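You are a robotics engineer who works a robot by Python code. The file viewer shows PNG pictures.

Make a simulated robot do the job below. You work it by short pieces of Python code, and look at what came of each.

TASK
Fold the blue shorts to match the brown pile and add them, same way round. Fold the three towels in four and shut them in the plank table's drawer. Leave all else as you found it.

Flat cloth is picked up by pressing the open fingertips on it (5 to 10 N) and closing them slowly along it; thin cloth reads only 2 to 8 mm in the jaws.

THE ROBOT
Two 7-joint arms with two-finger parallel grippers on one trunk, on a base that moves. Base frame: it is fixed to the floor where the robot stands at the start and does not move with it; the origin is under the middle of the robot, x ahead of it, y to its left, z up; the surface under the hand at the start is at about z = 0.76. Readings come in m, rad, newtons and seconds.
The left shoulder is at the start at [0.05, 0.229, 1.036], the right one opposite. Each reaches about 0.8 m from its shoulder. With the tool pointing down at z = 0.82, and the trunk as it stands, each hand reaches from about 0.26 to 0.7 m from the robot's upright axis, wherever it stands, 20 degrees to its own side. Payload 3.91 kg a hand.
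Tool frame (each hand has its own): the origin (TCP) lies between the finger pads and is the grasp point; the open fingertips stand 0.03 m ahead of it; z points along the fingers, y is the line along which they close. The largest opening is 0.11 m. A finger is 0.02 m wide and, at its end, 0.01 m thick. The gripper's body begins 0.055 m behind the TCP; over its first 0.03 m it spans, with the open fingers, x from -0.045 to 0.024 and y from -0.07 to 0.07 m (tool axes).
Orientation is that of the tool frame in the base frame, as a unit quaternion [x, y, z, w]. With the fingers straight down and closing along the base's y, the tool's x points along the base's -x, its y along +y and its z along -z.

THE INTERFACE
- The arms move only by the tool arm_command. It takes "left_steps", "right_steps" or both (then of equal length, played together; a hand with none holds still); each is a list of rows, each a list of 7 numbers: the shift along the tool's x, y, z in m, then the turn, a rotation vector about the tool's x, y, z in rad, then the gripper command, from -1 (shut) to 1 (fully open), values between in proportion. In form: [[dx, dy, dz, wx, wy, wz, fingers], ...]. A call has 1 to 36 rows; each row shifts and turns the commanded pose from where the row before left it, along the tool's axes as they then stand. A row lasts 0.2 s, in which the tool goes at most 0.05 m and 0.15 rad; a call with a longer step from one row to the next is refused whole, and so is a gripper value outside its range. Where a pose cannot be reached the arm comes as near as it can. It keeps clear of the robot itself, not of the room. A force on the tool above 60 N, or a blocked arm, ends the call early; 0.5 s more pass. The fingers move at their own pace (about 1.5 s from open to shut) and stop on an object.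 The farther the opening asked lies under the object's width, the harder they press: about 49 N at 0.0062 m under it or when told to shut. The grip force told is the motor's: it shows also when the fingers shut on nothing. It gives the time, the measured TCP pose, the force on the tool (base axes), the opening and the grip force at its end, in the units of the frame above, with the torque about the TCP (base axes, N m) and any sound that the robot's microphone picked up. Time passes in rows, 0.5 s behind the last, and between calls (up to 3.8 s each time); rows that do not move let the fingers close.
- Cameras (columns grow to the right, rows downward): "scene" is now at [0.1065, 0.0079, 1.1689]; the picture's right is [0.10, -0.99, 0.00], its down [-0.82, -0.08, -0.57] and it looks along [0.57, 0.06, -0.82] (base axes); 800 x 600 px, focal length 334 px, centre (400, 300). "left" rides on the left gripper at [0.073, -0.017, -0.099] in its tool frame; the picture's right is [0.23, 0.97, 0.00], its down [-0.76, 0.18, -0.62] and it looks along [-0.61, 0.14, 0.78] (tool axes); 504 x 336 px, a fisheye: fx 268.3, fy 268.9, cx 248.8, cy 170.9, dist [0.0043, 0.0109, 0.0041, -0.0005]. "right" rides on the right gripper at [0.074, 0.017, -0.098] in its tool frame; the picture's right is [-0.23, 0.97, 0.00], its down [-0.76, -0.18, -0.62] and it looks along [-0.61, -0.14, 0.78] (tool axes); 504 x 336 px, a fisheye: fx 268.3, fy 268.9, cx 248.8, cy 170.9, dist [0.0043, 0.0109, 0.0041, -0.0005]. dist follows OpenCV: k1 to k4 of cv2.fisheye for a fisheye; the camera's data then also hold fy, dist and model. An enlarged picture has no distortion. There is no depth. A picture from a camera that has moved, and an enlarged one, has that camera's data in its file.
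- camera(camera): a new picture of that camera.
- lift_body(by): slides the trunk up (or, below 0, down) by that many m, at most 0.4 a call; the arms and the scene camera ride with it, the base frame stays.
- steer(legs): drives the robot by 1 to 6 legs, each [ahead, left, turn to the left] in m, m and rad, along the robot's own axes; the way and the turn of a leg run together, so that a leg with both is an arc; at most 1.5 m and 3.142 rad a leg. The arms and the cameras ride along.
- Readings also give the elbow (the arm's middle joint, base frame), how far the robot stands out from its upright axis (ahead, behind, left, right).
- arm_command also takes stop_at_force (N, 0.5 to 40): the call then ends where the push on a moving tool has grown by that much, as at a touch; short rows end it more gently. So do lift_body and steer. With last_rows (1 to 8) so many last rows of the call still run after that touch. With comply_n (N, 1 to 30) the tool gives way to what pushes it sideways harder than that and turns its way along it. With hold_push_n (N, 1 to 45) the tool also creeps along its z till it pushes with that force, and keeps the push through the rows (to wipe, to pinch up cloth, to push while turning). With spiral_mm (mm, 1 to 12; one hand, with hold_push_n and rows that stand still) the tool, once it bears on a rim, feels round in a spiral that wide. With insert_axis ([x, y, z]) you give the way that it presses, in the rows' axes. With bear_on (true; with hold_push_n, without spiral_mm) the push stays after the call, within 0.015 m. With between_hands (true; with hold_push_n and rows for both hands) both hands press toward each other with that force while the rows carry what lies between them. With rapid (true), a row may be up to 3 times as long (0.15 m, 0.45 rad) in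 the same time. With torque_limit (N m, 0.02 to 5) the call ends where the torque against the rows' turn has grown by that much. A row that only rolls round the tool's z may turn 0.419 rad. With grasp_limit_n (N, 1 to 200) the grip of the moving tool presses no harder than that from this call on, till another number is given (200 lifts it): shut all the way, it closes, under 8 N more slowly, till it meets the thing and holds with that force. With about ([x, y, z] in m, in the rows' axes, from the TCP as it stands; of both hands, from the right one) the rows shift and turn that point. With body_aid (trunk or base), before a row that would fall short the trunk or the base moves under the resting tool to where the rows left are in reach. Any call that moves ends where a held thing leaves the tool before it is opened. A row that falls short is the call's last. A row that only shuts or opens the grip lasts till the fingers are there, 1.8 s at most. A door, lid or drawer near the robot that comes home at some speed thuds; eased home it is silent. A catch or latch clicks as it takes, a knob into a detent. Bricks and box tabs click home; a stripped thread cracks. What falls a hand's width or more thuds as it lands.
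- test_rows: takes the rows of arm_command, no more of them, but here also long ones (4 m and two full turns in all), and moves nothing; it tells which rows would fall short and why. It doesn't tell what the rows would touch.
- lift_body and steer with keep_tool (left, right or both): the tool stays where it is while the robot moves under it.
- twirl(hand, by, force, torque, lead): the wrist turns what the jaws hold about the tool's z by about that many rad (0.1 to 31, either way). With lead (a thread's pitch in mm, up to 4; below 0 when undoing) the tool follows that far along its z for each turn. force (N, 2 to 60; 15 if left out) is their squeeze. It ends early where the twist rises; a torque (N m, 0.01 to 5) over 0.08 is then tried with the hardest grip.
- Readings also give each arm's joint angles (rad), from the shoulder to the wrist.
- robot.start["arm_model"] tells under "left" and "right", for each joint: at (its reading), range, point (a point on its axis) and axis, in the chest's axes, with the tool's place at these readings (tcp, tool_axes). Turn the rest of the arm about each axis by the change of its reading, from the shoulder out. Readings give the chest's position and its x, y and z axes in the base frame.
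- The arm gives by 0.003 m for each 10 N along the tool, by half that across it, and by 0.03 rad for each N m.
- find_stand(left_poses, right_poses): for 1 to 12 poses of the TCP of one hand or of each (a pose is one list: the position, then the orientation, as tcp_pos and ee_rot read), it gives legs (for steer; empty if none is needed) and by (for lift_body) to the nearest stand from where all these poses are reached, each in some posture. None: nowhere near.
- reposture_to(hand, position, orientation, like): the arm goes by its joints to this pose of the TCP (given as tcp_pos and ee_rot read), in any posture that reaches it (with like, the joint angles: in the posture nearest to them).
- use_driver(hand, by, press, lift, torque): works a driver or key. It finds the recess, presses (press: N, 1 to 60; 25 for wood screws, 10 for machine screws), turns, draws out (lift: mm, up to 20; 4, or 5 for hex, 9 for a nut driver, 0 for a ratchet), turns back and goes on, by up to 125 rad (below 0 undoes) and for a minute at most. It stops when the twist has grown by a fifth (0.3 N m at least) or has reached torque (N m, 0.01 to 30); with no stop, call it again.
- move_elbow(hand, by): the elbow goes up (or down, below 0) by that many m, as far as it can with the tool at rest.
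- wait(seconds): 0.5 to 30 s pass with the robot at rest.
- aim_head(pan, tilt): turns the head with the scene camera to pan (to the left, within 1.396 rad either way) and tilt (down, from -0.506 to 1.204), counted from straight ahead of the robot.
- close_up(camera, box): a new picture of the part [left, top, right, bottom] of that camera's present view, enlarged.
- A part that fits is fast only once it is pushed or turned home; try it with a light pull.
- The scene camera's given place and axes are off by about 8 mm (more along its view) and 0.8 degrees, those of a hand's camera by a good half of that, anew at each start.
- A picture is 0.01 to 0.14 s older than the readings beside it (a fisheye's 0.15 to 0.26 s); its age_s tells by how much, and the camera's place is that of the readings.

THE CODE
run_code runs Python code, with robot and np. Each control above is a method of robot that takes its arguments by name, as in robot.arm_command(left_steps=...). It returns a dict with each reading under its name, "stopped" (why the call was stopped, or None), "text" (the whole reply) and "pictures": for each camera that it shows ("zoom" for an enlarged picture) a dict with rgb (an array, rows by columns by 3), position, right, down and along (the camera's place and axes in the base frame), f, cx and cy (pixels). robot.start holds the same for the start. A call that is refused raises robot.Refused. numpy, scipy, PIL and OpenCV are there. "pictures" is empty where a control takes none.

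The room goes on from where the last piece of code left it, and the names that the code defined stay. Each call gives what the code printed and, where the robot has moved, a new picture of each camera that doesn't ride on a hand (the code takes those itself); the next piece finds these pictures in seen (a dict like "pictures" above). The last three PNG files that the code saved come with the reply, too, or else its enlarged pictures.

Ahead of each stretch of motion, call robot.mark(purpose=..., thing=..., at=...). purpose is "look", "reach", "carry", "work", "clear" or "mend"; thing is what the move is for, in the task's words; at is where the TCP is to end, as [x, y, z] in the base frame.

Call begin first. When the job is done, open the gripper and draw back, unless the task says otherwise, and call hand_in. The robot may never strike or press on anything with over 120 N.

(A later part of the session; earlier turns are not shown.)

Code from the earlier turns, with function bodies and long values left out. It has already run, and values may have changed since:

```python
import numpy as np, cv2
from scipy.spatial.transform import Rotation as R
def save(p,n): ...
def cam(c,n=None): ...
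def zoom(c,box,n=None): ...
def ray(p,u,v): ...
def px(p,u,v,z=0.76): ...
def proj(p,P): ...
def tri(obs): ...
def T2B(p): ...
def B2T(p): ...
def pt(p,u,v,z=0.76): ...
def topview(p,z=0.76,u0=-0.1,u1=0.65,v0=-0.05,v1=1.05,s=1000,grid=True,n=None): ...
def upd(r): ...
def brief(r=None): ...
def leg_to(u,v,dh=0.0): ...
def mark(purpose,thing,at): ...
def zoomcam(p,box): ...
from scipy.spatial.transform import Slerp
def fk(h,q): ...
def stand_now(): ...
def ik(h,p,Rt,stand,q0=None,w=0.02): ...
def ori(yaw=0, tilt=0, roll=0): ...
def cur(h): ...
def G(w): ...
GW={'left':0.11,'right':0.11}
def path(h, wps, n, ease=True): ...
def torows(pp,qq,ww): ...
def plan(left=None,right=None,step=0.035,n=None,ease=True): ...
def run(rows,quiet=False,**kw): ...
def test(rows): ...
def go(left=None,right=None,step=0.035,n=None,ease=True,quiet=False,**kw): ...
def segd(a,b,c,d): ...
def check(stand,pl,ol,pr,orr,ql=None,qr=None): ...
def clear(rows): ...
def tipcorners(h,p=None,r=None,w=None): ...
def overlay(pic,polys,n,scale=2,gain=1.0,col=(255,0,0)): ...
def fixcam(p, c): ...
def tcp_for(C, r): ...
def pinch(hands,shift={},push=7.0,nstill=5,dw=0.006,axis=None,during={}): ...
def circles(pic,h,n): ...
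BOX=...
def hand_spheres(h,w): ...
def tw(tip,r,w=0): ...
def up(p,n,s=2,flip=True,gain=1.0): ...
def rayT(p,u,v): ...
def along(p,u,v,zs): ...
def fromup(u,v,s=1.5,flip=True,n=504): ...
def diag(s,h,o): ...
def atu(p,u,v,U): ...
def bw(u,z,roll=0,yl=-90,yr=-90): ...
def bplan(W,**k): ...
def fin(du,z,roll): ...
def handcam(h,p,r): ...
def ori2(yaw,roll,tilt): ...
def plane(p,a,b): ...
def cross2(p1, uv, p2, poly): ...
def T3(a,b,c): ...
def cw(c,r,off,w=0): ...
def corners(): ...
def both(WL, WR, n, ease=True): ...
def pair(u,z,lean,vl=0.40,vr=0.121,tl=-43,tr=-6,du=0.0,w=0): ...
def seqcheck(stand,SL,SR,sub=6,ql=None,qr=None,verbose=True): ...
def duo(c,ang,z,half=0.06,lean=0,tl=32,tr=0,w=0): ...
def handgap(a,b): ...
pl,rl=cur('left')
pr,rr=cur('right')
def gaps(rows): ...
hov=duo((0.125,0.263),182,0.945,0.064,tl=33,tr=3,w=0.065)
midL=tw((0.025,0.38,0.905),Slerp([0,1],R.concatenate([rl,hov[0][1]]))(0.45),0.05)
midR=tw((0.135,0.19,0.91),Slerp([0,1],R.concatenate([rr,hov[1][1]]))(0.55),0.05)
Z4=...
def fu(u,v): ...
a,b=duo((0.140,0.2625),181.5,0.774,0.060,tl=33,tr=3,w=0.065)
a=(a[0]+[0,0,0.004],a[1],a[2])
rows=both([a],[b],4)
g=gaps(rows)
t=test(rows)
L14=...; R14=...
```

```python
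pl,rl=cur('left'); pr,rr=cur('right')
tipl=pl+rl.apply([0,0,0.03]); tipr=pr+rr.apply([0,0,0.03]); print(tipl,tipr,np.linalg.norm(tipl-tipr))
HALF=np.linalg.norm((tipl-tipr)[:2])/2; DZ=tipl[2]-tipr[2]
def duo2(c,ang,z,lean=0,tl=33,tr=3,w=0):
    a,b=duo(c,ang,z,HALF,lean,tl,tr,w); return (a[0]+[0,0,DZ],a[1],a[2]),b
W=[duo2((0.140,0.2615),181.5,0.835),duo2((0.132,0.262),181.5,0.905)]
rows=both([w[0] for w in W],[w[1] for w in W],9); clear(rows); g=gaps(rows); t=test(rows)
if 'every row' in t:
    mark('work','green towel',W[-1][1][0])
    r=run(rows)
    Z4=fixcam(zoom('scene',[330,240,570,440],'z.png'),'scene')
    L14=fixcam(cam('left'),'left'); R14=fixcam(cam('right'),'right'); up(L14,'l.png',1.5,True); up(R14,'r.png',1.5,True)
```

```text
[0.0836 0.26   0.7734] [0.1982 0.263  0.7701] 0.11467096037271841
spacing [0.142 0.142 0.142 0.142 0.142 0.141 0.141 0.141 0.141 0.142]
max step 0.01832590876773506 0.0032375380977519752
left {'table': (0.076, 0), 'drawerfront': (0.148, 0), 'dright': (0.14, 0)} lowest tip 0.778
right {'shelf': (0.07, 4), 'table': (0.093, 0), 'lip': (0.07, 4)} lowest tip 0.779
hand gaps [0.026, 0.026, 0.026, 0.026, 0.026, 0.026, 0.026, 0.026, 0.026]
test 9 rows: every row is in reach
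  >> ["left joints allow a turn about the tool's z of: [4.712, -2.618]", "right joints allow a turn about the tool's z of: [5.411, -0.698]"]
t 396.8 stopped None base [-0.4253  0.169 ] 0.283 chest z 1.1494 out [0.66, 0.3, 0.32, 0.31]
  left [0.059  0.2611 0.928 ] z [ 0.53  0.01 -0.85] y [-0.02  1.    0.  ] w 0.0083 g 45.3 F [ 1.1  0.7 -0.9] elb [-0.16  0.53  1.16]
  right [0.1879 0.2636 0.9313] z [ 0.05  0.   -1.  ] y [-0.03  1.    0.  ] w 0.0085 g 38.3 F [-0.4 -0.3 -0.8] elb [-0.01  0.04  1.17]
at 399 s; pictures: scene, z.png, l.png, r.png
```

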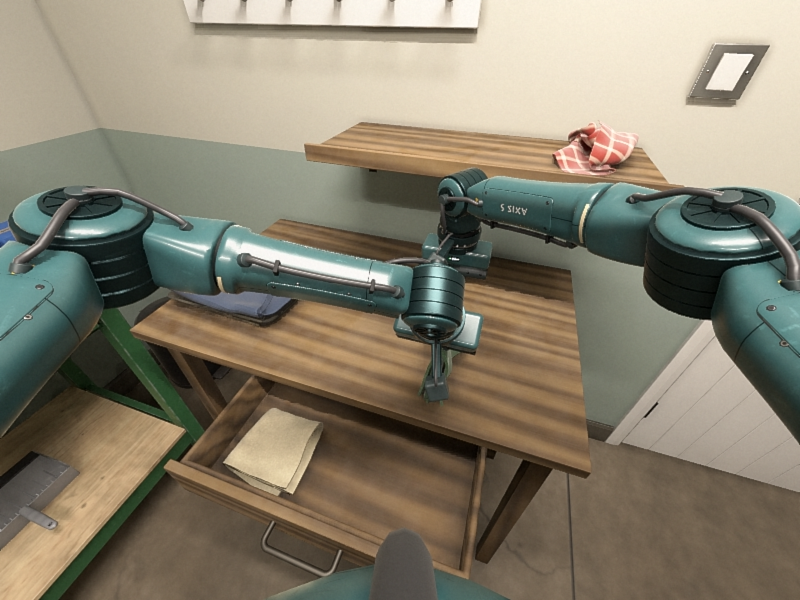

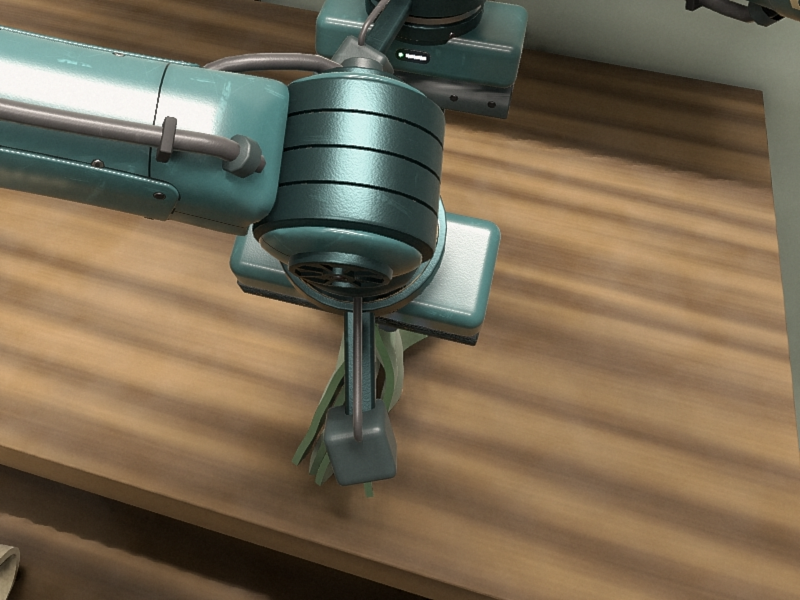

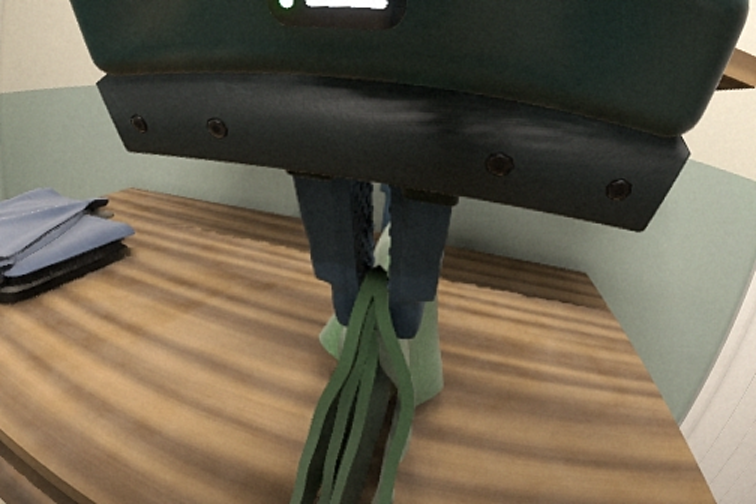

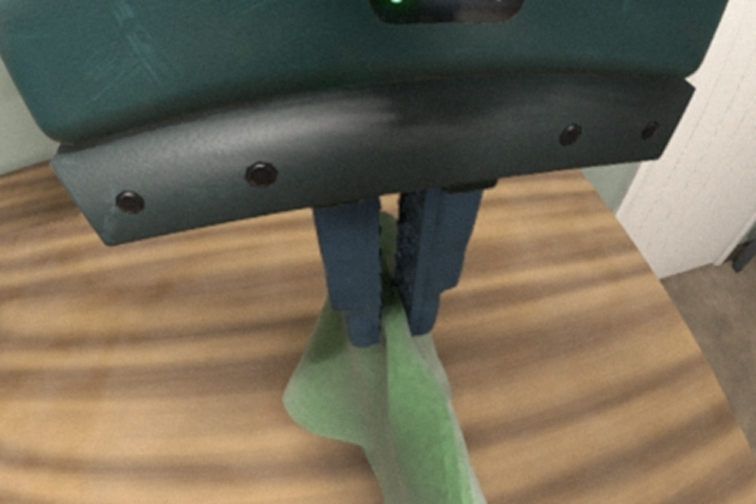

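```python
vc=0.31
W=[duo2((0.065,0.275),150,0.905,tl=31,tr=0),duo2((-0.015,0.295),115,0.905,tl=29,tr=-3),duo2((-0.058,vc),90,0.885,tl=27,tr=-6)]
rows=both([w[0] for w in W],[w[1] for w in W],18); clear(rows); g=gaps(rows); t=test(rows)
if 'every row' in t and g>0.02:
    mark('carry','green towel',duo2((-0.142,vc),90,0.668,14,27,-6)[1][0])
    r=run(rows)
    Z4=fixcam(zoom('scene',[220,300,520,540],'z.png'),'scene')
    L14=fixcam(cam('left'),'left'); R14=fixcam(cam('right'),'right'); up(L14,'l.png',1.5,True); up(R14,'r.png',1.5,True)
```

```text
spacing [0.141 0.141 0.142 0.142 0.142 0.142 0.142 0.142 0.141 0.141 0.142 0.142
 0.143 0.143 0.144 0.144 0.144 0.144 0.143]
max step 0.023184765094968005 0.12487753215924571
left {} lowest tip 0.884
right {'shelf': (0.083, 0), 'lip': (0.081, 0)} lowest tip 0.884
hand gaps [0.027, 0.027, 0.028, 0.029, 0.03, 0.03, 0.031, 0.031, 0.032, 0.034, 0.035, 0.036, 0.038, 0.039, 0.04, 0.04, 0.041, 0.041]
test 18 rows: every row is in reach
  >> ["left joints allow a turn about the tool's z of: [2.094, -4.363]", "right joints allow a turn about the tool's z of: [3.142, -3.142]"]
t 403.8 stopped None base [-0.4253  0.169 ] 0.283 chest z 1.148 out [0.49, 0.3, 0.5, 0.36]
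  left [-0.0586  0.3799  0.9146] z [ 0.   -0.46 -0.89] y [1.   0.01 0.  ] w 0.0076 g 43.3 F [ 0.5 -0.1 -0.2] elb [-0.27  0.66  1.15]
  right [-0.0584  0.25    0.9139] z [-0.    0.1  -0.99] y [ 1.  0. -0.] w 0.0079 g 35.3 F [-0.  -0.2 -1.2] elb [-0.02 -0.02  1.26]
at 405 s; pictures: scene, z.png, l.png, r.png
```

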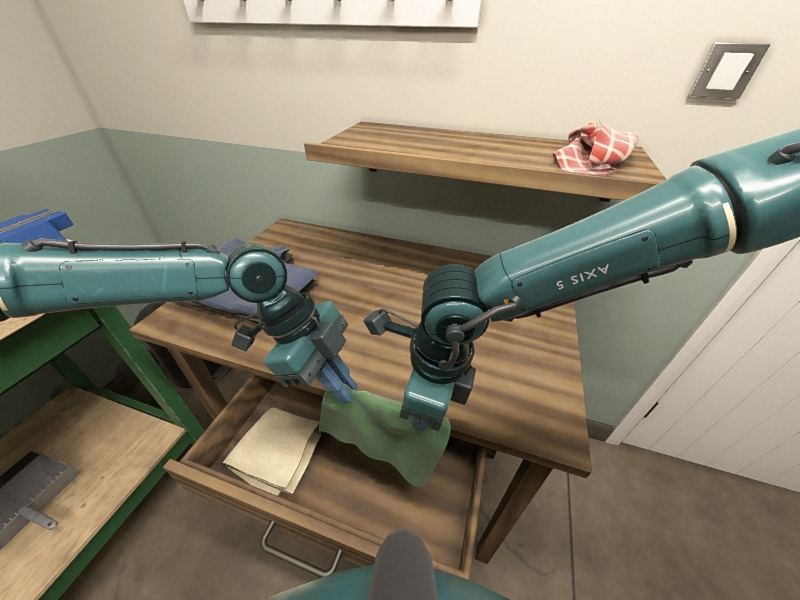

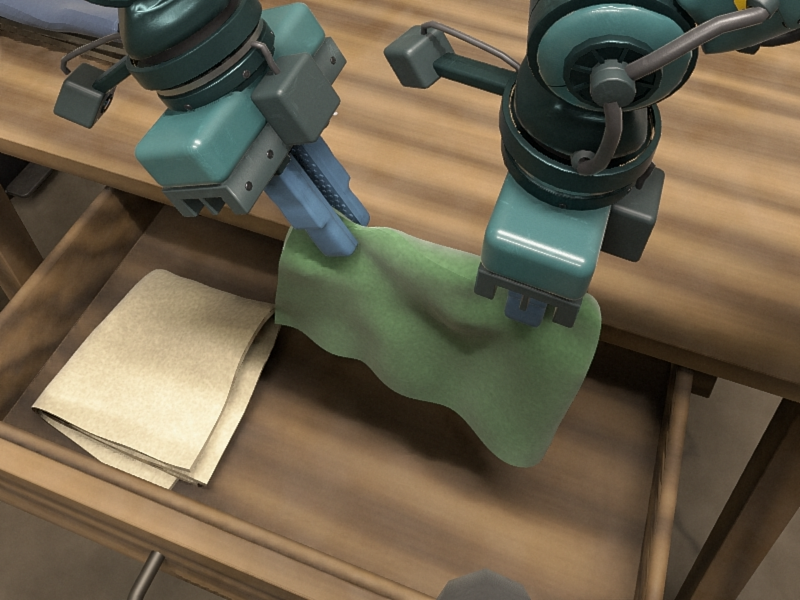

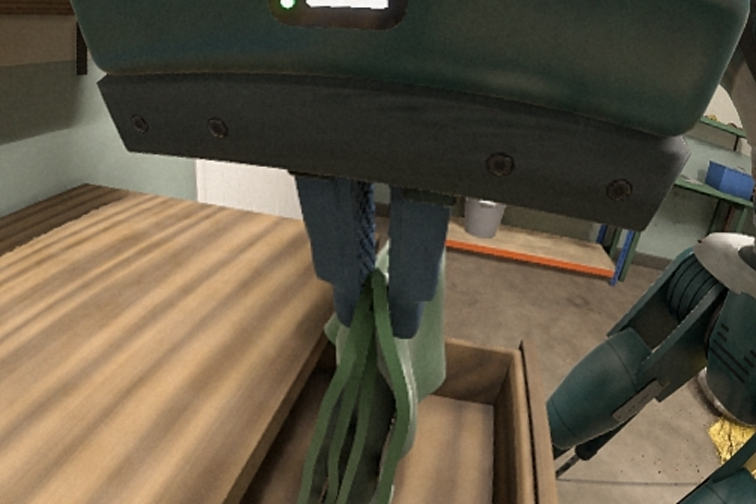

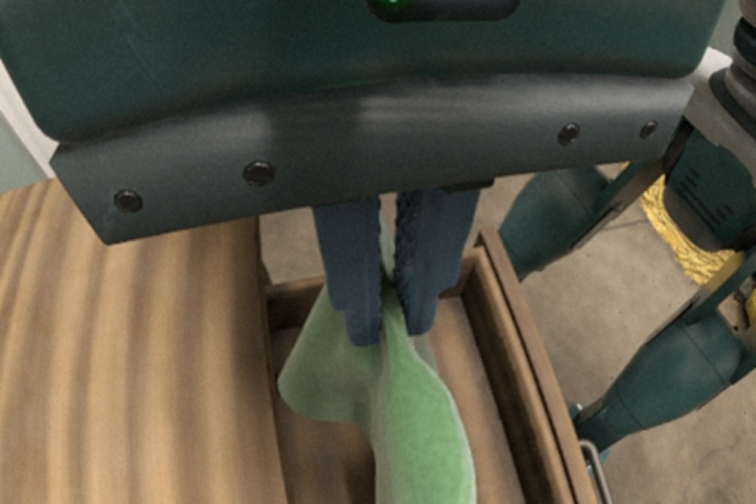

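```python
X,e=tri([(L14,*fu(494,405)),(R14,*fu(460,292))]); print('floor corner',B2T(X),e)
X,e=tri([(L14,*fu(508,353)),(R14,*fu(472,256))]); print('top inner corner',B2T(X),e)
print('front wall top inner',pt(L14,*fu(530,500),0.707),pt(R14,*fu(560,500),0.707), 'floor line',pt(L14,*fu(493,500),0.64),pt(R14,*fu(525,500),0.64))
pts=[(-0.052,0.82,0),(-0.030,0.772,-2),(-0.038,0.757,0),(-0.072,0.745,3),(-0.108,0.718,9),(-0.132,0.688,14),(-0.142,0.666,16)]
W=[duo2((u,vc),90,z,l,27,-6) for u,z,l in pts]
rows=both([w[0] for w in W],[w[1] for w in W],24); clear(rows); g=gaps(rows); t=test(rows)
```

```text
floor corner [-0.1795  0.1285  0.624 ] [0.0028, 0.0028]
top inner corner [-0.1715  0.1362  0.7118] [0.0027, 0.0027]
front wall top inner [-0.1817  0.3165  0.707 ] [-0.1777  0.3631  0.707 ] floor line [-0.1715  0.277   0.64  ] [-0.1736  0.3608  0.64  ]
spacing [0.141 0.142 0.142 0.143 0.143 0.143 0.143 0.143 0.143 0.143 0.143 0.143
 0.143 0.143 0.143 0.143 0.143 0.143 0.143 0.143 0.143 0.143 0.143 0.143
 0.143]
max step 0.018668659825959725 0.03650874275167831
left {'table': (0.047, 14), 'drawerfront': (0.018, 23), 'dleft': (0.134, 23), 'dfloor': (0.079, 23)} lowest tip 0.662
right {'table': (0.053, 15), 'drawerfront': (0.031, 23), 'dright': (0.056, 23), 'dfloor': (0.092, 23)} lowest tip 0.662
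hand gaps [0.039, 0.04, 0.04, 0.04, 0.041, 0.041, 0.041, 0.041, 0.041, 0.041, 0.041, 0.041, 0.041, 0.041, 0.04, 0.04, 0.04, 0.041, 0.041, 0.041, 0.041, 0.041, 0.041, 0.041]
test 24 rows: every row is in reach
at 405 s; pictures: scene
```

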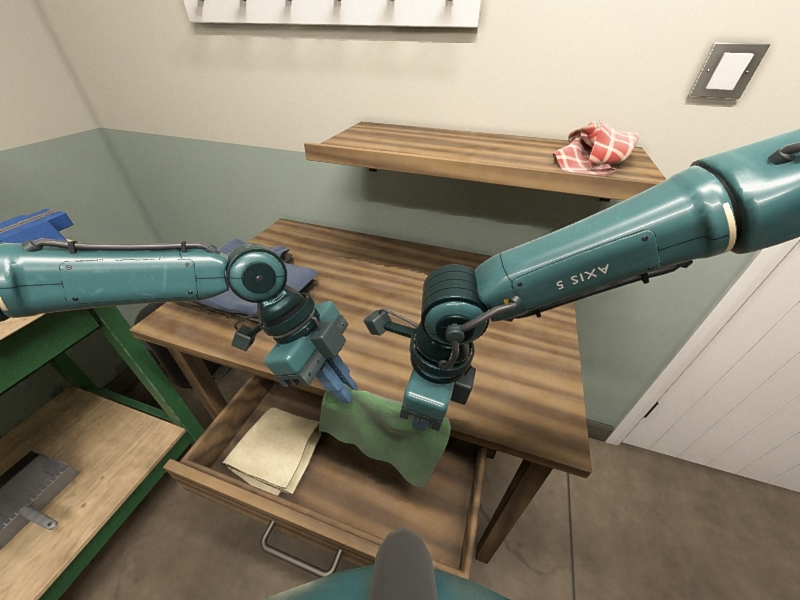

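```python
BOX['drawerfront']=([-0.203,0.13,0.625],[-0.172,0.67,0.726])
pts=[(-0.052,0.82,0,26,-7),(-0.030,0.772,-3,25,-8),(-0.038,0.755,-4,24,-9),(-0.072,0.742,-7,22,-11),(-0.106,0.717,-9,20,-13),(-0.128,0.692,-9,18,-14),(-0.138,0.675,-7,17,-14)]
W=[duo2((u,vc),90,z,l,a,b) for u,z,l,a,b in pts]
print(W[-1][0][1].apply([0,0,1]))
rows=both([w[0] for w in W],[w[1] for w in W],24); clear(rows); g=gaps(rows); t=test(rows)
```

```text
[ 0.1165 -0.2924 -0.9492]
spacing [0.141 0.142 0.142 0.143 0.143 0.143 0.143 0.143 0.143 0.143 0.143 0.143
 0.143 0.143 0.143 0.143 0.143 0.143 0.143 0.142 0.142 0.142 0.142 0.142
 0.142]
max step 0.018397021990710038 0.02245444700208103
left {'table': (0.062, 11), 'drawerfront': (0.018, 23), 'dfloor': (0.108, 23)} lowest tip 0.674
right {'table': (0.069, 11), 'drawerfront': (0.017, 23), 'dright': (0.051, 23), 'dfloor': (0.107, 23)} lowest tip 0.671
hand gaps [0.04, 0.04, 0.041, 0.041, 0.042, 0.042, 0.043, 0.043, 0.043, 0.044, 0.045, 0.045, 0.046, 0.047, 0.048, 0.048, 0.048, 0.047, 0.046, 0.046, 0.045, 0.045, 0.044, 0.044]
test 24 rows: every row is in reach
at 405 s; pictures: scene
```

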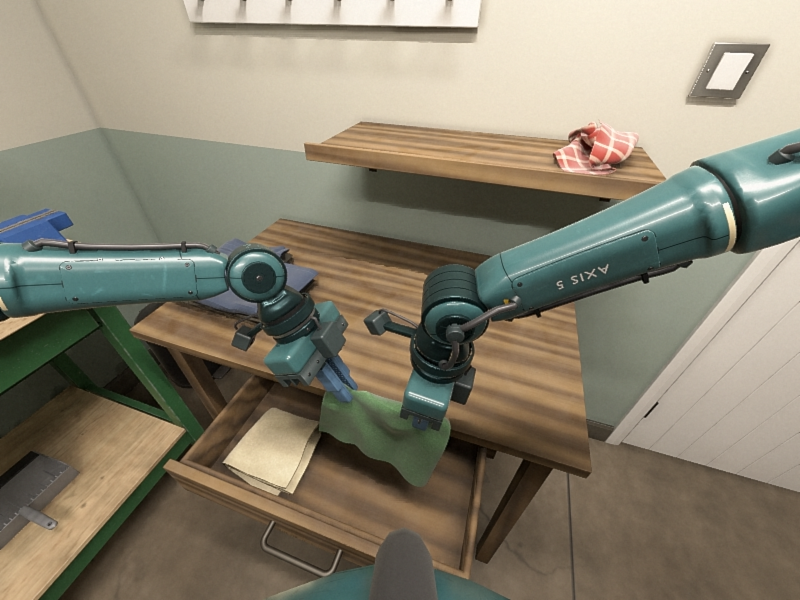

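```python
r=run(rows)
Z4=fixcam(zoom('scene',[220,350,520,590],'z.png'),'scene')
L14=fixcam(cam('left'),'left'); R14=fixcam(cam('right'),'right'); up(L14,'l.png',1.5,True,1.3); up(R14,'r.png',1.5,True,1.3)
```

```text
>> ["left joints allow a turn about the tool's z of: [2.967, -4.538]", "right joints allow a turn about the tool's z of: [3.142, -4.189]"]
t 410.5 stopped None base [-0.4253  0.169 ] 0.283 chest z 1.1487 out [0.41, 0.3, 0.49, 0.34]
  left [-0.1417  0.3759  0.7069] z [ 0.12 -0.29 -0.95] y [ 0.99 -0.    0.12] w 0.0076 g 42.4 F [ 0.1 -2.2  1.4] elb [-0.27  0.65  1.06]
  right [-0.1409  0.2456  0.7033] z [ 0.13  0.24 -0.96] y [ 0.99 -0.    0.13] w 0.0078 g 35.1 F [0.5 2.  0.3] elb [-0.02 -0.    1.05]
at 410 s; pictures: scene, z.png, l.png, r.png
```

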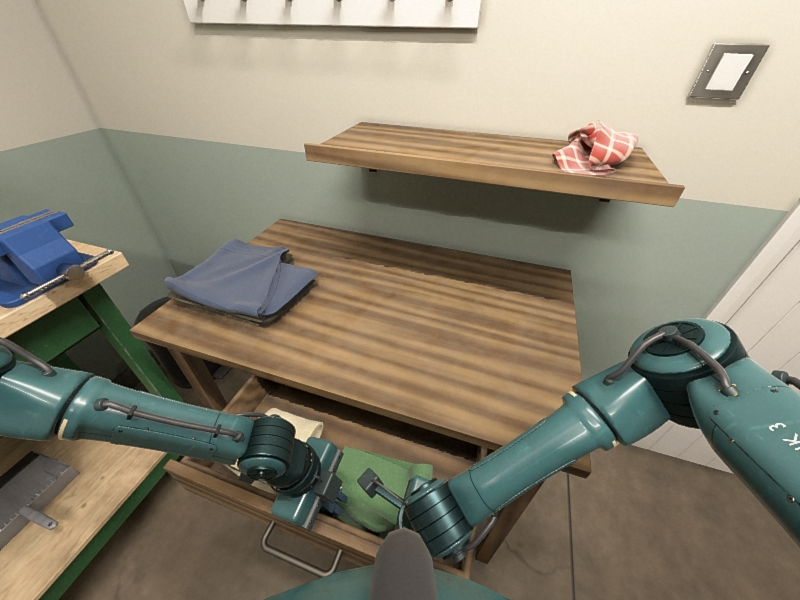

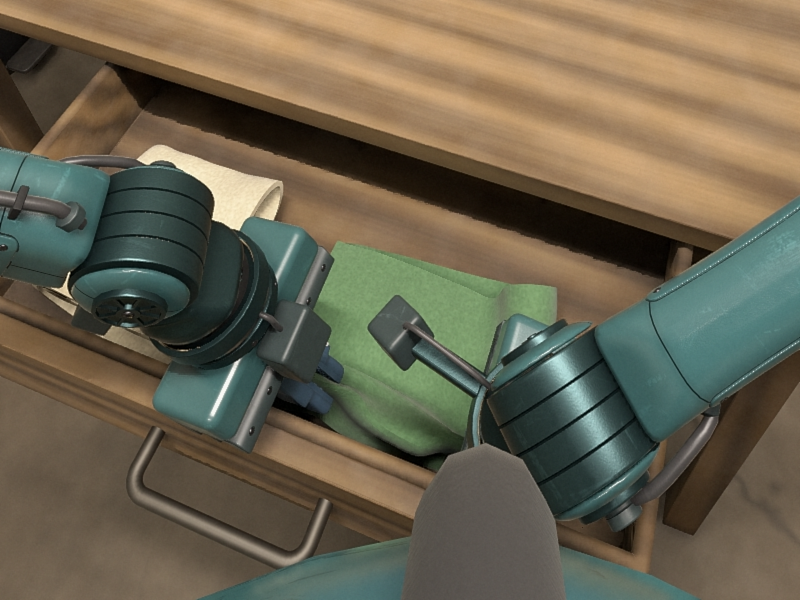

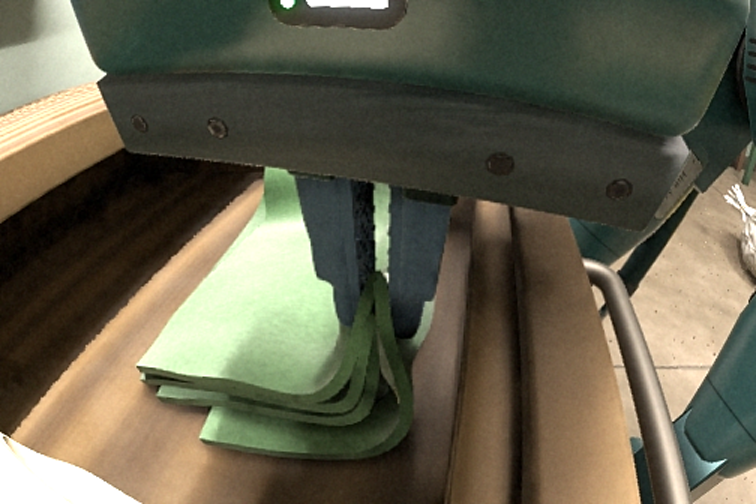

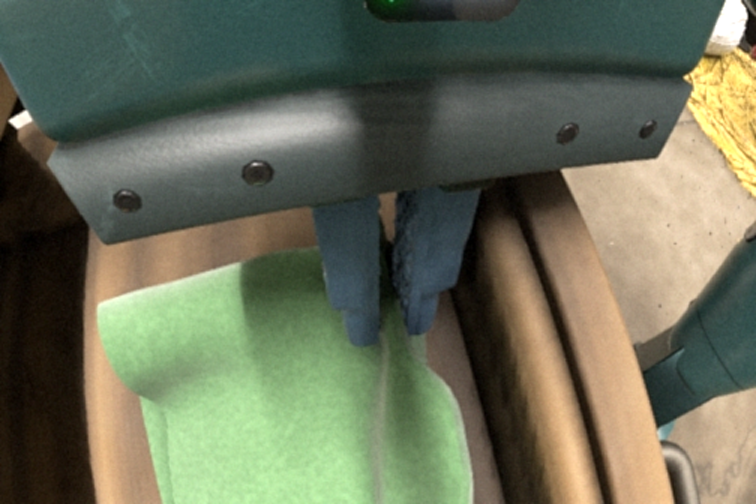

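```python
X,e=tri([(L14,*fu(137,367)),(Z4,336,241)]); print('top layer left corner',B2T(X),e)
X,e=tri([(R14,*fu(98,302)),(Z4,556,288),(L14,*fu(265,168))]); print('right corner',B2T(X),e)
X,e=tri([(R14,*fu(98,302)),(Z4,556,288)]); print('right corner',B2T(X),e)
for z in (0.63,0.64): print(z,pt(L14,*fu(202,440),z),pt(L14,*fu(446,500),z),pt(L14,*fu(158,393),z+0.004))
for uv in [(377,273),(380,330),(410,420),(340,457)]:
    o,d=rayT(L14,*fu(*uv)); print(uv,o+d*(0.405-o[1])/d[1])
```

```text
top layer left corner [-0.0414  0.4093  0.6657] [0.0026, 0.0026]
right corner [-0.0234  0.2334  0.6838] [0.0092, 0.0052, 0.0054]
right corner [-0.0374  0.2367  0.7081] [0.0001, 0.0001]
0.63 [-0.0666  0.4143  0.63  ] [-0.1713  0.4162  0.63  ] [-0.033   0.4004  0.634 ]
0.64 [-0.0735  0.4184  0.64  ] [-0.1711  0.4202  0.64  ] [-0.0424  0.4056  0.644 ]
(377, 273) [-0.1488  0.405   0.724 ]
(380, 330) [-0.1484  0.405   0.7061]
(410, 420) [-0.1559  0.405   0.6664]
(340, 457) [-0.1277  0.405   0.6298]
at 410 s; pictures: none, as the robot has not moved
```

```python
pts=[(-0.112,0.705,-9,18,-14),(-0.07,0.742,-10,19,-13),(-0.022,0.758,-14,19,-13),(-0.012,0.742,-20,19,-13),(-0.040,0.712,-22,18,-14),(-0.072,0.685,-21,17,-14),(-0.100,0.668,-15,16,-14)]
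W=[duo2((u,vc),90,z,l,a,b) for u,z,l,a,b in pts]
rows=both([w[0] for w in W],[w[1] for w in W],24); clear(rows); g=gaps(rows); t=test(rows)
# finger clearance to the table's edge
def fingerclear(rows,box='table'):
    lo,hi=map(np.array,BOX[box])
    for k,v in rows.items():
        h=k[:-6]; p,r=cur(h); best=9
        for row in v:
            p=p+r.apply(row[:3]); r=r*R.from_rotvec(row[3:6]); w=max((row[6]+1)*0.055,0.008)
            P=r.apply([[x,s*(w/2+(0.010 if z>0.005 else 0.016)),z] for x in(-.01,.01) for s in(-1,1) for z in np.arange(-0.055,0.031,0.005)])+p
            best=min(best,np.linalg.norm(np.maximum(np.maximum(lo-P,P-hi),0),axis=1).min())
        print(h,box,'finger clearance %.3f'%best)
fingerclear(rows)
```

```text
spacing [0.142 0.142 0.142 0.142 0.142 0.142 0.142 0.142 0.142 0.142 0.142 0.142
 0.142 0.142 0.142 0.142 0.142 0.142 0.142 0.142 0.142 0.142 0.142 0.141
 0.141]
max step 0.020228740806922236 0.037367771992894226
left {'table': (0.043, 16), 'drawerfront': (0.002, 23), 'dfloor': (0.092, 23)} lowest tip 0.666
right {'table': (0.044, 16), 'drawerfront': (0.001, 23), 'dright': (0.043, 23), 'dfloor': (0.09, 23)} lowest tip 0.663
hand gaps [0.044, 0.044, 0.045, 0.046, 0.046, 0.046, 0.046, 0.046, 0.046, 0.046, 0.046, 0.046, 0.046, 0.046, 0.046, 0.046, 0.046, 0.045, 0.044, 0.043, 0.043, 0.042, 0.042, 0.041]
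test 24 rows: every row is in reach
left table finger clearance 0.003
right table finger clearance 0.004
at 410 s; pictures: scene
```

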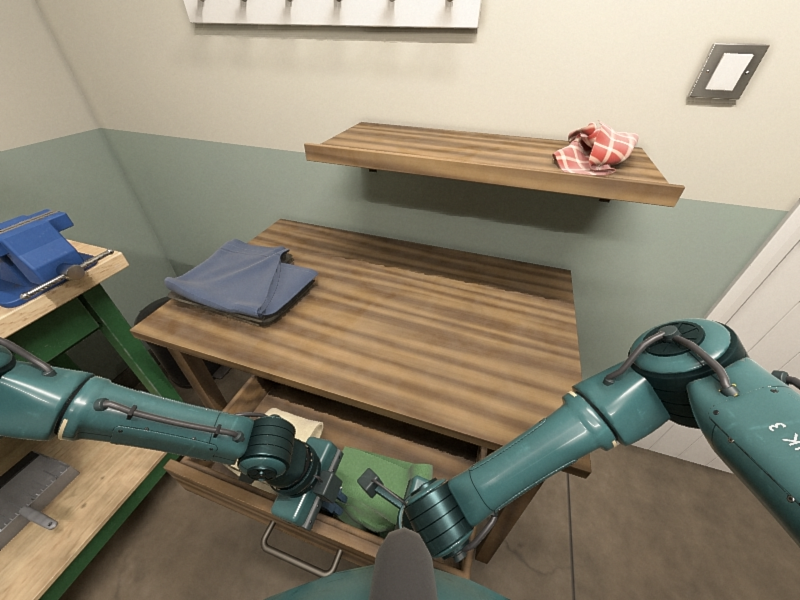

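```python
pts=[(-0.112,0.705,-9,18,-14),(-0.07,0.742,-11,19,-13),(-0.028,0.757,-16,19,-13),(-0.021,0.738,-22,19,-13),(-0.042,0.712,-22,18,-14),(-0.072,0.688,-18,17,-14),(-0.101,0.673,-9,16,-14)]
W=[duo2((u,vc),90,z,l,a,b) for u,z,l,a,b in pts]
rows=both([w[0] for w in W],[w[1] for w in W],24); clear(rows); t=test(rows); fingerclear(rows)
if 'every row' in t:
    mark('mend','green towel',W[-1][1][0])
    r=run(rows)
    Z4=fixcam(zoom('scene',[220,350,520,590],'z.png'),'scene')
    L14=fixcam(cam('left'),'left'); R14=fixcam(cam('right'),'right'); up(L14,'l.png',1.5,True,1.3); up(R14,'r.png',1.5,True,1.3)
```

```text
spacing [0.142 0.142 0.142 0.142 0.142 0.142 0.142 0.142 0.142 0.142 0.142 0.142
 0.142 0.142 0.142 0.142 0.142 0.142 0.142 0.142 0.142 0.142 0.142 0.142
 0.141]
max step 0.018651282527015173 0.04083840103794808
left {'table': (0.044, 16), 'drawerfront': (0.016, 23), 'dfloor': (0.104, 22)} lowest tip 0.672
right {'table': (0.044, 16), 'drawerfront': (0.014, 23), 'dright': (0.049, 23), 'dfloor': (0.102, 23)} lowest tip 0.669
test 24 rows: every row is in reach
left table finger clearance 0.012
right table finger clearance 0.013
  >> ["left joints allow a turn about the tool's z of: [2.967, -4.538]", "right joints allow a turn about the tool's z of: [3.316, -4.189]"]
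t 415.7 stopped None base [-0.4252  0.169 ] 0.283 chest z 1.1482 out [0.42, 0.3, 0.47, 0.36]
  left [-0.1044  0.376   0.7065] z [ 0.16 -0.27 -0.95] y [ 0.99 -0.01  0.17] w 0.0075 g 41.5 F [ 1.  -2.2  5. ] elb [-0.26  0.64  1.06]
  right [-0.1033  0.2469  0.7058] z [ 0.17  0.25 -0.95] y [ 0.99 -0.01  0.17] w 0.0076 g 34.6 F [4.2 1.9 8.3] elb [-0.02 -0.02  1.05]
at 416 s; pictures: scene, z.png, l.png, r.png
```

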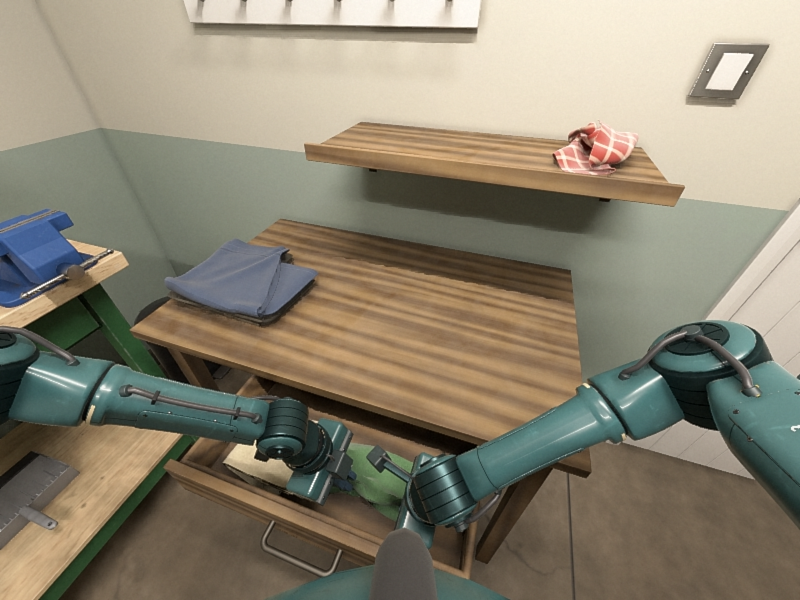

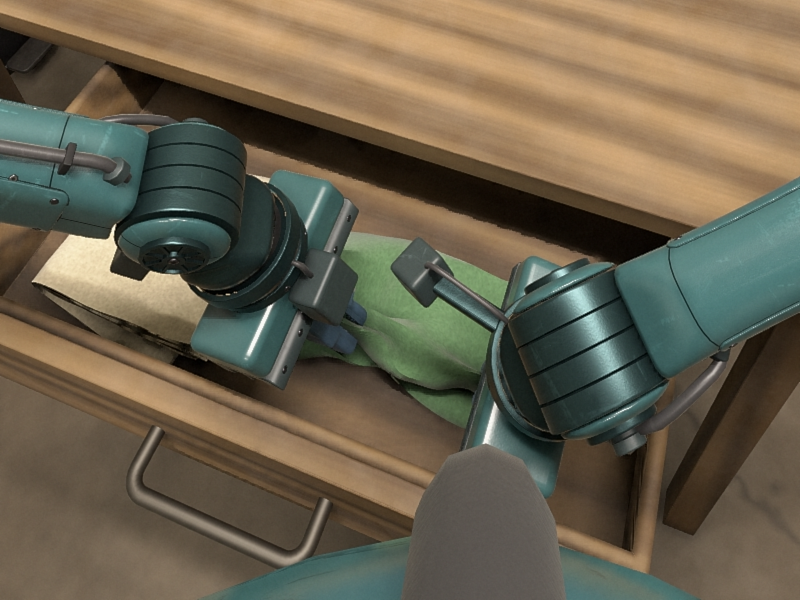

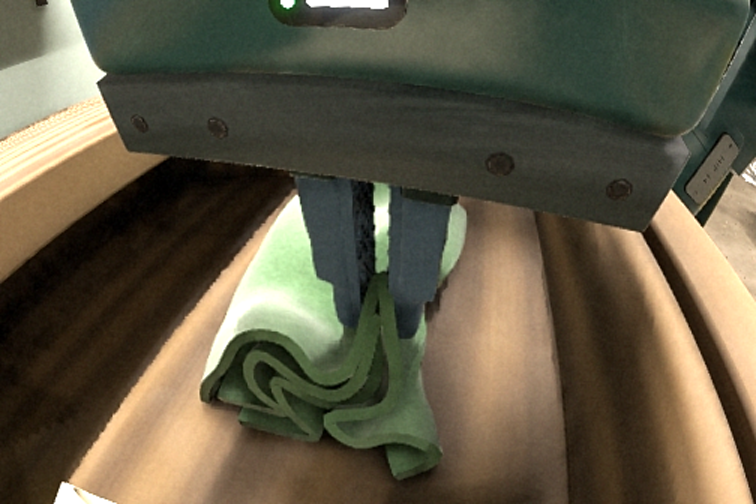

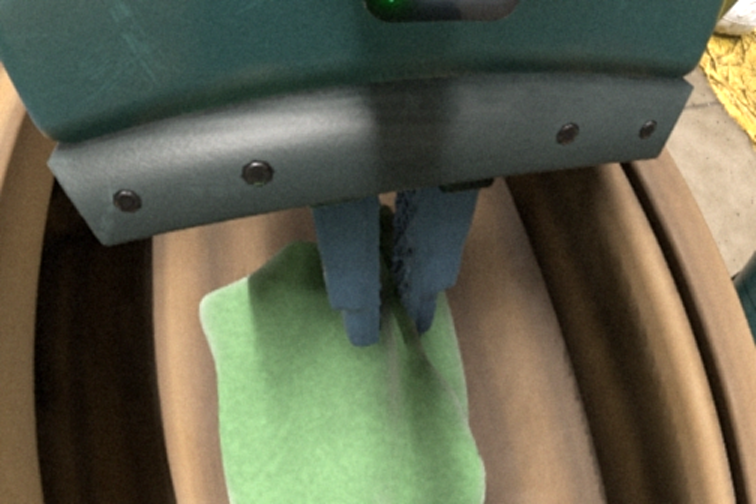

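```python
pts=[(-0.10,0.75,-5,19,-12),(-0.105,0.815,0,23,-9)]
W=[duo2((u,vc),90,z,l,a,b) for u,z,l,a,b in pts]
rows=both([w[0] for w in W],[w[1] for w in W],8); clear(rows); t=test(rows)
if 'every row' in t:
    mark('mend','green towel',W[-1][1][0])
    r=run(rows)
    Z4=fixcam(zoom('scene',[220,330,520,570],'z.png'),'scene')
    L14=fixcam(cam('left'),'left'); R14=fixcam(cam('right'),'right'); up(L14,'l.png',1.5,True,1.3); up(R14,'r.png',1.5,True,1.3)
```

```text
spacing [0.14  0.141 0.141 0.141 0.142 0.142 0.142 0.142 0.142]
max step 0.021532597720902647 0.0338280713066445
left {'table': (0.062, 0), 'drawerfront': (0.031, 0), 'dfloor': (0.12, 0)} lowest tip 0.688
right {'table': (0.062, 0), 'drawerfront': (0.031, 0), 'dright': (0.064, 0), 'dfloor': (0.12, 0)} lowest tip 0.687
test 8 rows: every row is in reach
  >> ["left joints allow a turn about the tool's z of: [2.094, -4.014]", "right joints allow a turn about the tool's z of: [2.618, -3.491]"]
t 417.6 stopped None base [-0.4253  0.169 ] 0.283 chest z 1.149 out [0.44, 0.3, 0.5, 0.38]
  left [-0.1045  0.3793  0.8439] z [-0.   -0.39 -0.92] y [ 1.    0.   -0.01] w 0.0073 g 41.1 F [ 0.1 -1.3 -0.4] elb [-0.28  0.67  1.13]
  right [-0.1046  0.2475  0.8415] z [-0.02  0.15 -0.99] y [ 1.    0.01 -0.02] w 0.0076 g 33.4 F [-0.3  1.4 -1.4] elb [-0.   -0.04  1.16]
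at 420 s; pictures: scene, z.png, l.png, r.png
```

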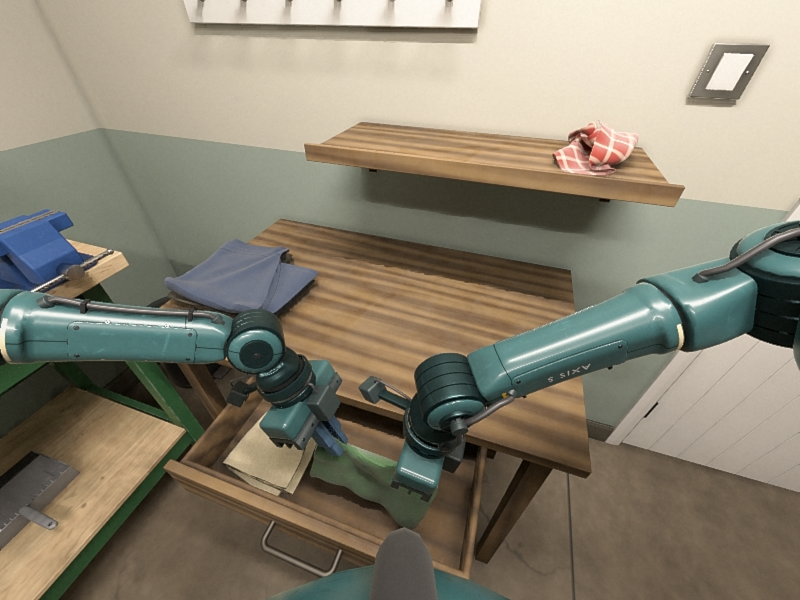

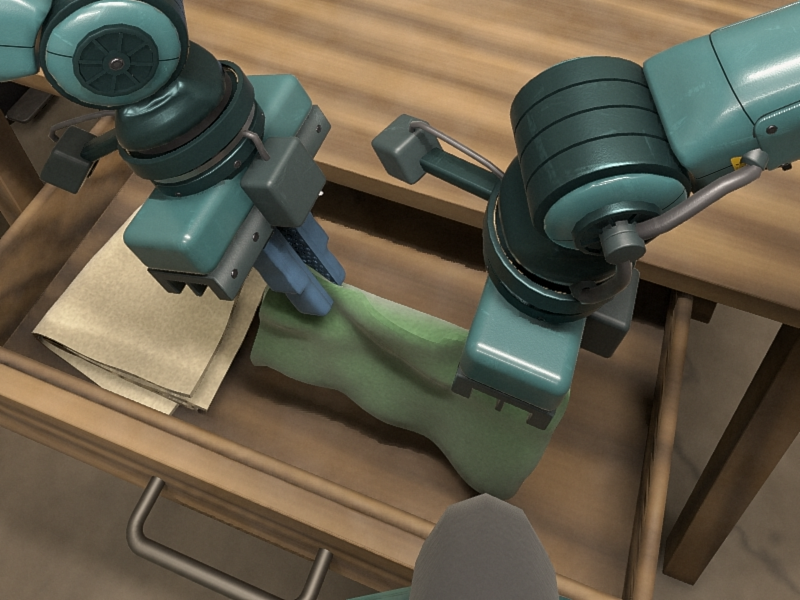

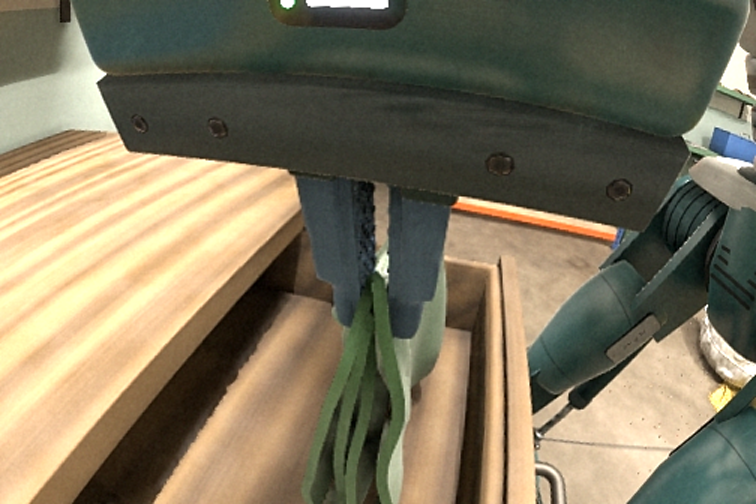

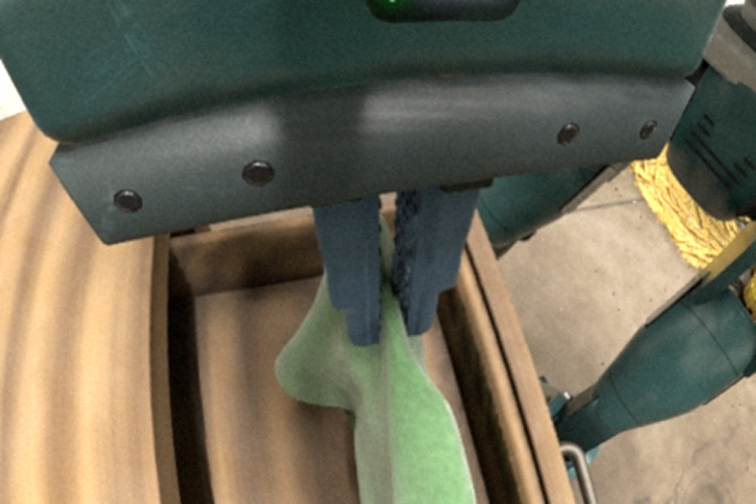

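```python
for U in(-0.105,-0.115,-0.125,-0.135): print(U,[atu(Z4,*uv,U) for uv in[(252,362),(330,390),(430,440),(500,498)]])
for z in (0.69,0.70,0.71): print(z,pt(R14,*fu(276,375),z),pt(R14,*fu(355,410),z),pt(L14,*fu(333,312),z),pt(L14,*fu(440,360),z),pt(L14,*fu(303,495),z),pt(L14,*fu(385,500),z))
X,e=tri([(L14,*fu(468,331)),(R14,*fu(447,275))]); print('floor corner',B2T(X),e)
print([pt(L14,*fu(470,331),z) for z in(0.63,0.64,0.65)],[pt(L14,*fu(280,290),z) for z in(0.63,0.64,0.65)],[pt(R14,*fu(200,295),z) for z in(0.63,0.64,0.65)],[pt(R14,*fu(320,277),z) for z in(0.63,0.64,0.65)])
print([pt(L14,*fu(440,258),z) for z in(0.70,0.707,0.714)],[pt(R14,*fu(220,228),z) for z in(0.70,0.707,0.714)])
```

```text
-0.105 [array([-0.105 ,  0.4486,  0.6582]), array([-0.105 ,  0.3841,  0.6617]), array([-0.105 ,  0.3075,  0.6391]), array([-0.105 ,  0.2532,  0.5758])]
-0.115 [array([-0.115 ,  0.4369,  0.6897]), array([-0.115 ,  0.3756,  0.693 ]), array([-0.115 ,  0.3027,  0.6716]), array([-0.115 ,  0.251 ,  0.6114])]
-0.125 [array([-0.125 ,  0.4252,  0.7213]), array([-0.125 ,  0.367 ,  0.7244]), array([-0.125 ,  0.2979,  0.7041]), array([-0.125 ,  0.2489,  0.6469])]
-0.135 [array([-0.135 ,  0.4135,  0.7528]), array([-0.135 ,  0.3584,  0.7558]), array([-0.135 ,  0.293 ,  0.7366]), array([-0.135 ,  0.2467,  0.6825])]
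0.69 [-0.0427  0.234   0.69  ] [-0.0894  0.2656  0.69  ] [-0.0422  0.2224  0.69  ] [-0.1387  0.2527  0.69  ] [-0.0772  0.3892  0.69  ] [-0.1218  0.3786  0.69  ]
0.7 [-0.0443  0.2367  0.7   ] [-0.0893  0.2672  0.7   ] [-0.0459  0.2345  0.7   ] [-0.1379  0.2635  0.7   ] [-0.0793  0.3936  0.7   ] [-0.1218  0.3835  0.7   ]
0.71 [-0.046   0.2395  0.71  ] [-0.0892  0.2687  0.71  ] [-0.0496  0.2466  0.71  ] [-0.1372  0.2742  0.71  ] [-0.0814  0.398   0.71  ] [-0.1219  0.3884  0.71  ]
floor corner [-0.1717  0.1773  0.6693] [0.0094, 0.0094]
[array([-0.1716,  0.1333,  0.63  ]), array([-0.1698,  0.146 ,  0.64  ]), array([-0.168 ,  0.1587,  0.65  ])] [array([0.0518, 0.1328, 0.63  ]), array([0.0455, 0.1455, 0.64  ]), array([0.0392, 0.1582, 0.65  ])] [array([0.0309, 0.1337, 0.63  ]), array([0.0272, 0.1391, 0.64  ]), array([0.0236, 0.1445, 0.65  ])] [array([-0.0818,  0.135 ,  0.63  ]), array([-0.0819,  0.1404,  0.64  ]), array([-0.082 ,  0.1458,  0.65  ])]
[array([-0.1231,  0.11  ,  0.7   ]), array([-0.1231,  0.1227,  0.707 ]), array([-0.123 ,  0.1354,  0.714 ])] [array([-0.0105,  0.1161,  0.7   ]), array([-0.0126,  0.1214,  0.707 ]), array([-0.0147,  0.1268,  0.714 ])]
at 420 s; pictures: none, as the robot has not moved
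```

```python
pts=[(-0.06,0.80,-4,26,-6),(-0.023,0.778,-9,27,-5),(-0.022,0.758,-11,27,-5),(-0.056,0.744,-11,24,-8),(-0.090,0.719,-11,21,-11),(-0.113,0.694,-10,19,-13),(-0.123,0.677,-7,17,-14)]
W=[duo2((u,vc),90,z,l,a,b) for u,z,l,a,b in pts]
rows=both([w[0] for w in W],[w[1] for w in W],26); clear(rows); t=test(rows); fingerclear(rows); g=gaps(rows)
if 'every row' in t:
    mark('carry','green towel',W[-1][1][0])
    r=run(rows)
    Z4=fixcam(zoom('scene',[220,350,520,590],'z.png'),'scene')
    L14=fixcam(cam('left'),'left'); R14=fixcam(cam('right'),'right'); up(L14,'l.png',1.5,True,1.3); up(R14,'r.png',1.5,True,1.3)
```

```text
spacing [0.143 0.143 0.143 0.143 0.143 0.143 0.142 0.142 0.143 0.143 0.143 0.143
 0.142 0.142 0.143 0.142 0.142 0.142 0.142 0.142 0.142 0.142 0.142 0.142
 0.142 0.142 0.142]
max step 0.015288292998606949 0.02644794794159499
left {'table': (0.063, 15), 'drawerfront': (0.02, 25), 'dfloor': (0.11, 25)} lowest tip 0.676
right {'table': (0.07, 16), 'drawerfront': (0.019, 25), 'dright': (0.053, 25), 'dfloor': (0.109, 25)} lowest tip 0.673
test 26 rows: every row is in reach
left table finger clearance 0.013
right table finger clearance 0.013
hand gaps [0.042, 0.041, 0.04, 0.04, 0.039, 0.039, 0.038, 0.038, 0.038, 0.038, 0.038, 0.039, 0.04, 0.041, 0.042, 0.043, 0.045, 0.045, 0.046, 0.046, 0.046, 0.045, 0.045, 0.044, 0.044, 0.044]
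  >> ["left joints allow a turn about the tool's z of: [2.967, -4.538]", "right joints allow a turn about the tool's z of: [3.142, -4.189]"]
t 426.9 stopped None base [-0.4253  0.169 ] 0.283 chest z 1.1493 out [0.41, 0.3, 0.48, 0.35]
  left [-0.1269  0.3762  0.7083] z [ 0.12 -0.3  -0.95] y [0.99 0.   0.12] w 0.0073 g 41.5 F [ 0.1 -2.   0.8] elb [-0.27  0.65  1.06]
  right [-0.1264  0.2458  0.7055] z [ 0.12  0.24 -0.96] y [0.99 0.   0.13] w 0.0075 g 33.7 F [ 0.8  1.4 -0.3] elb [-0.02 -0.01  1.05]
at 427 s; pictures: scene, z.png, l.png, r.png
```

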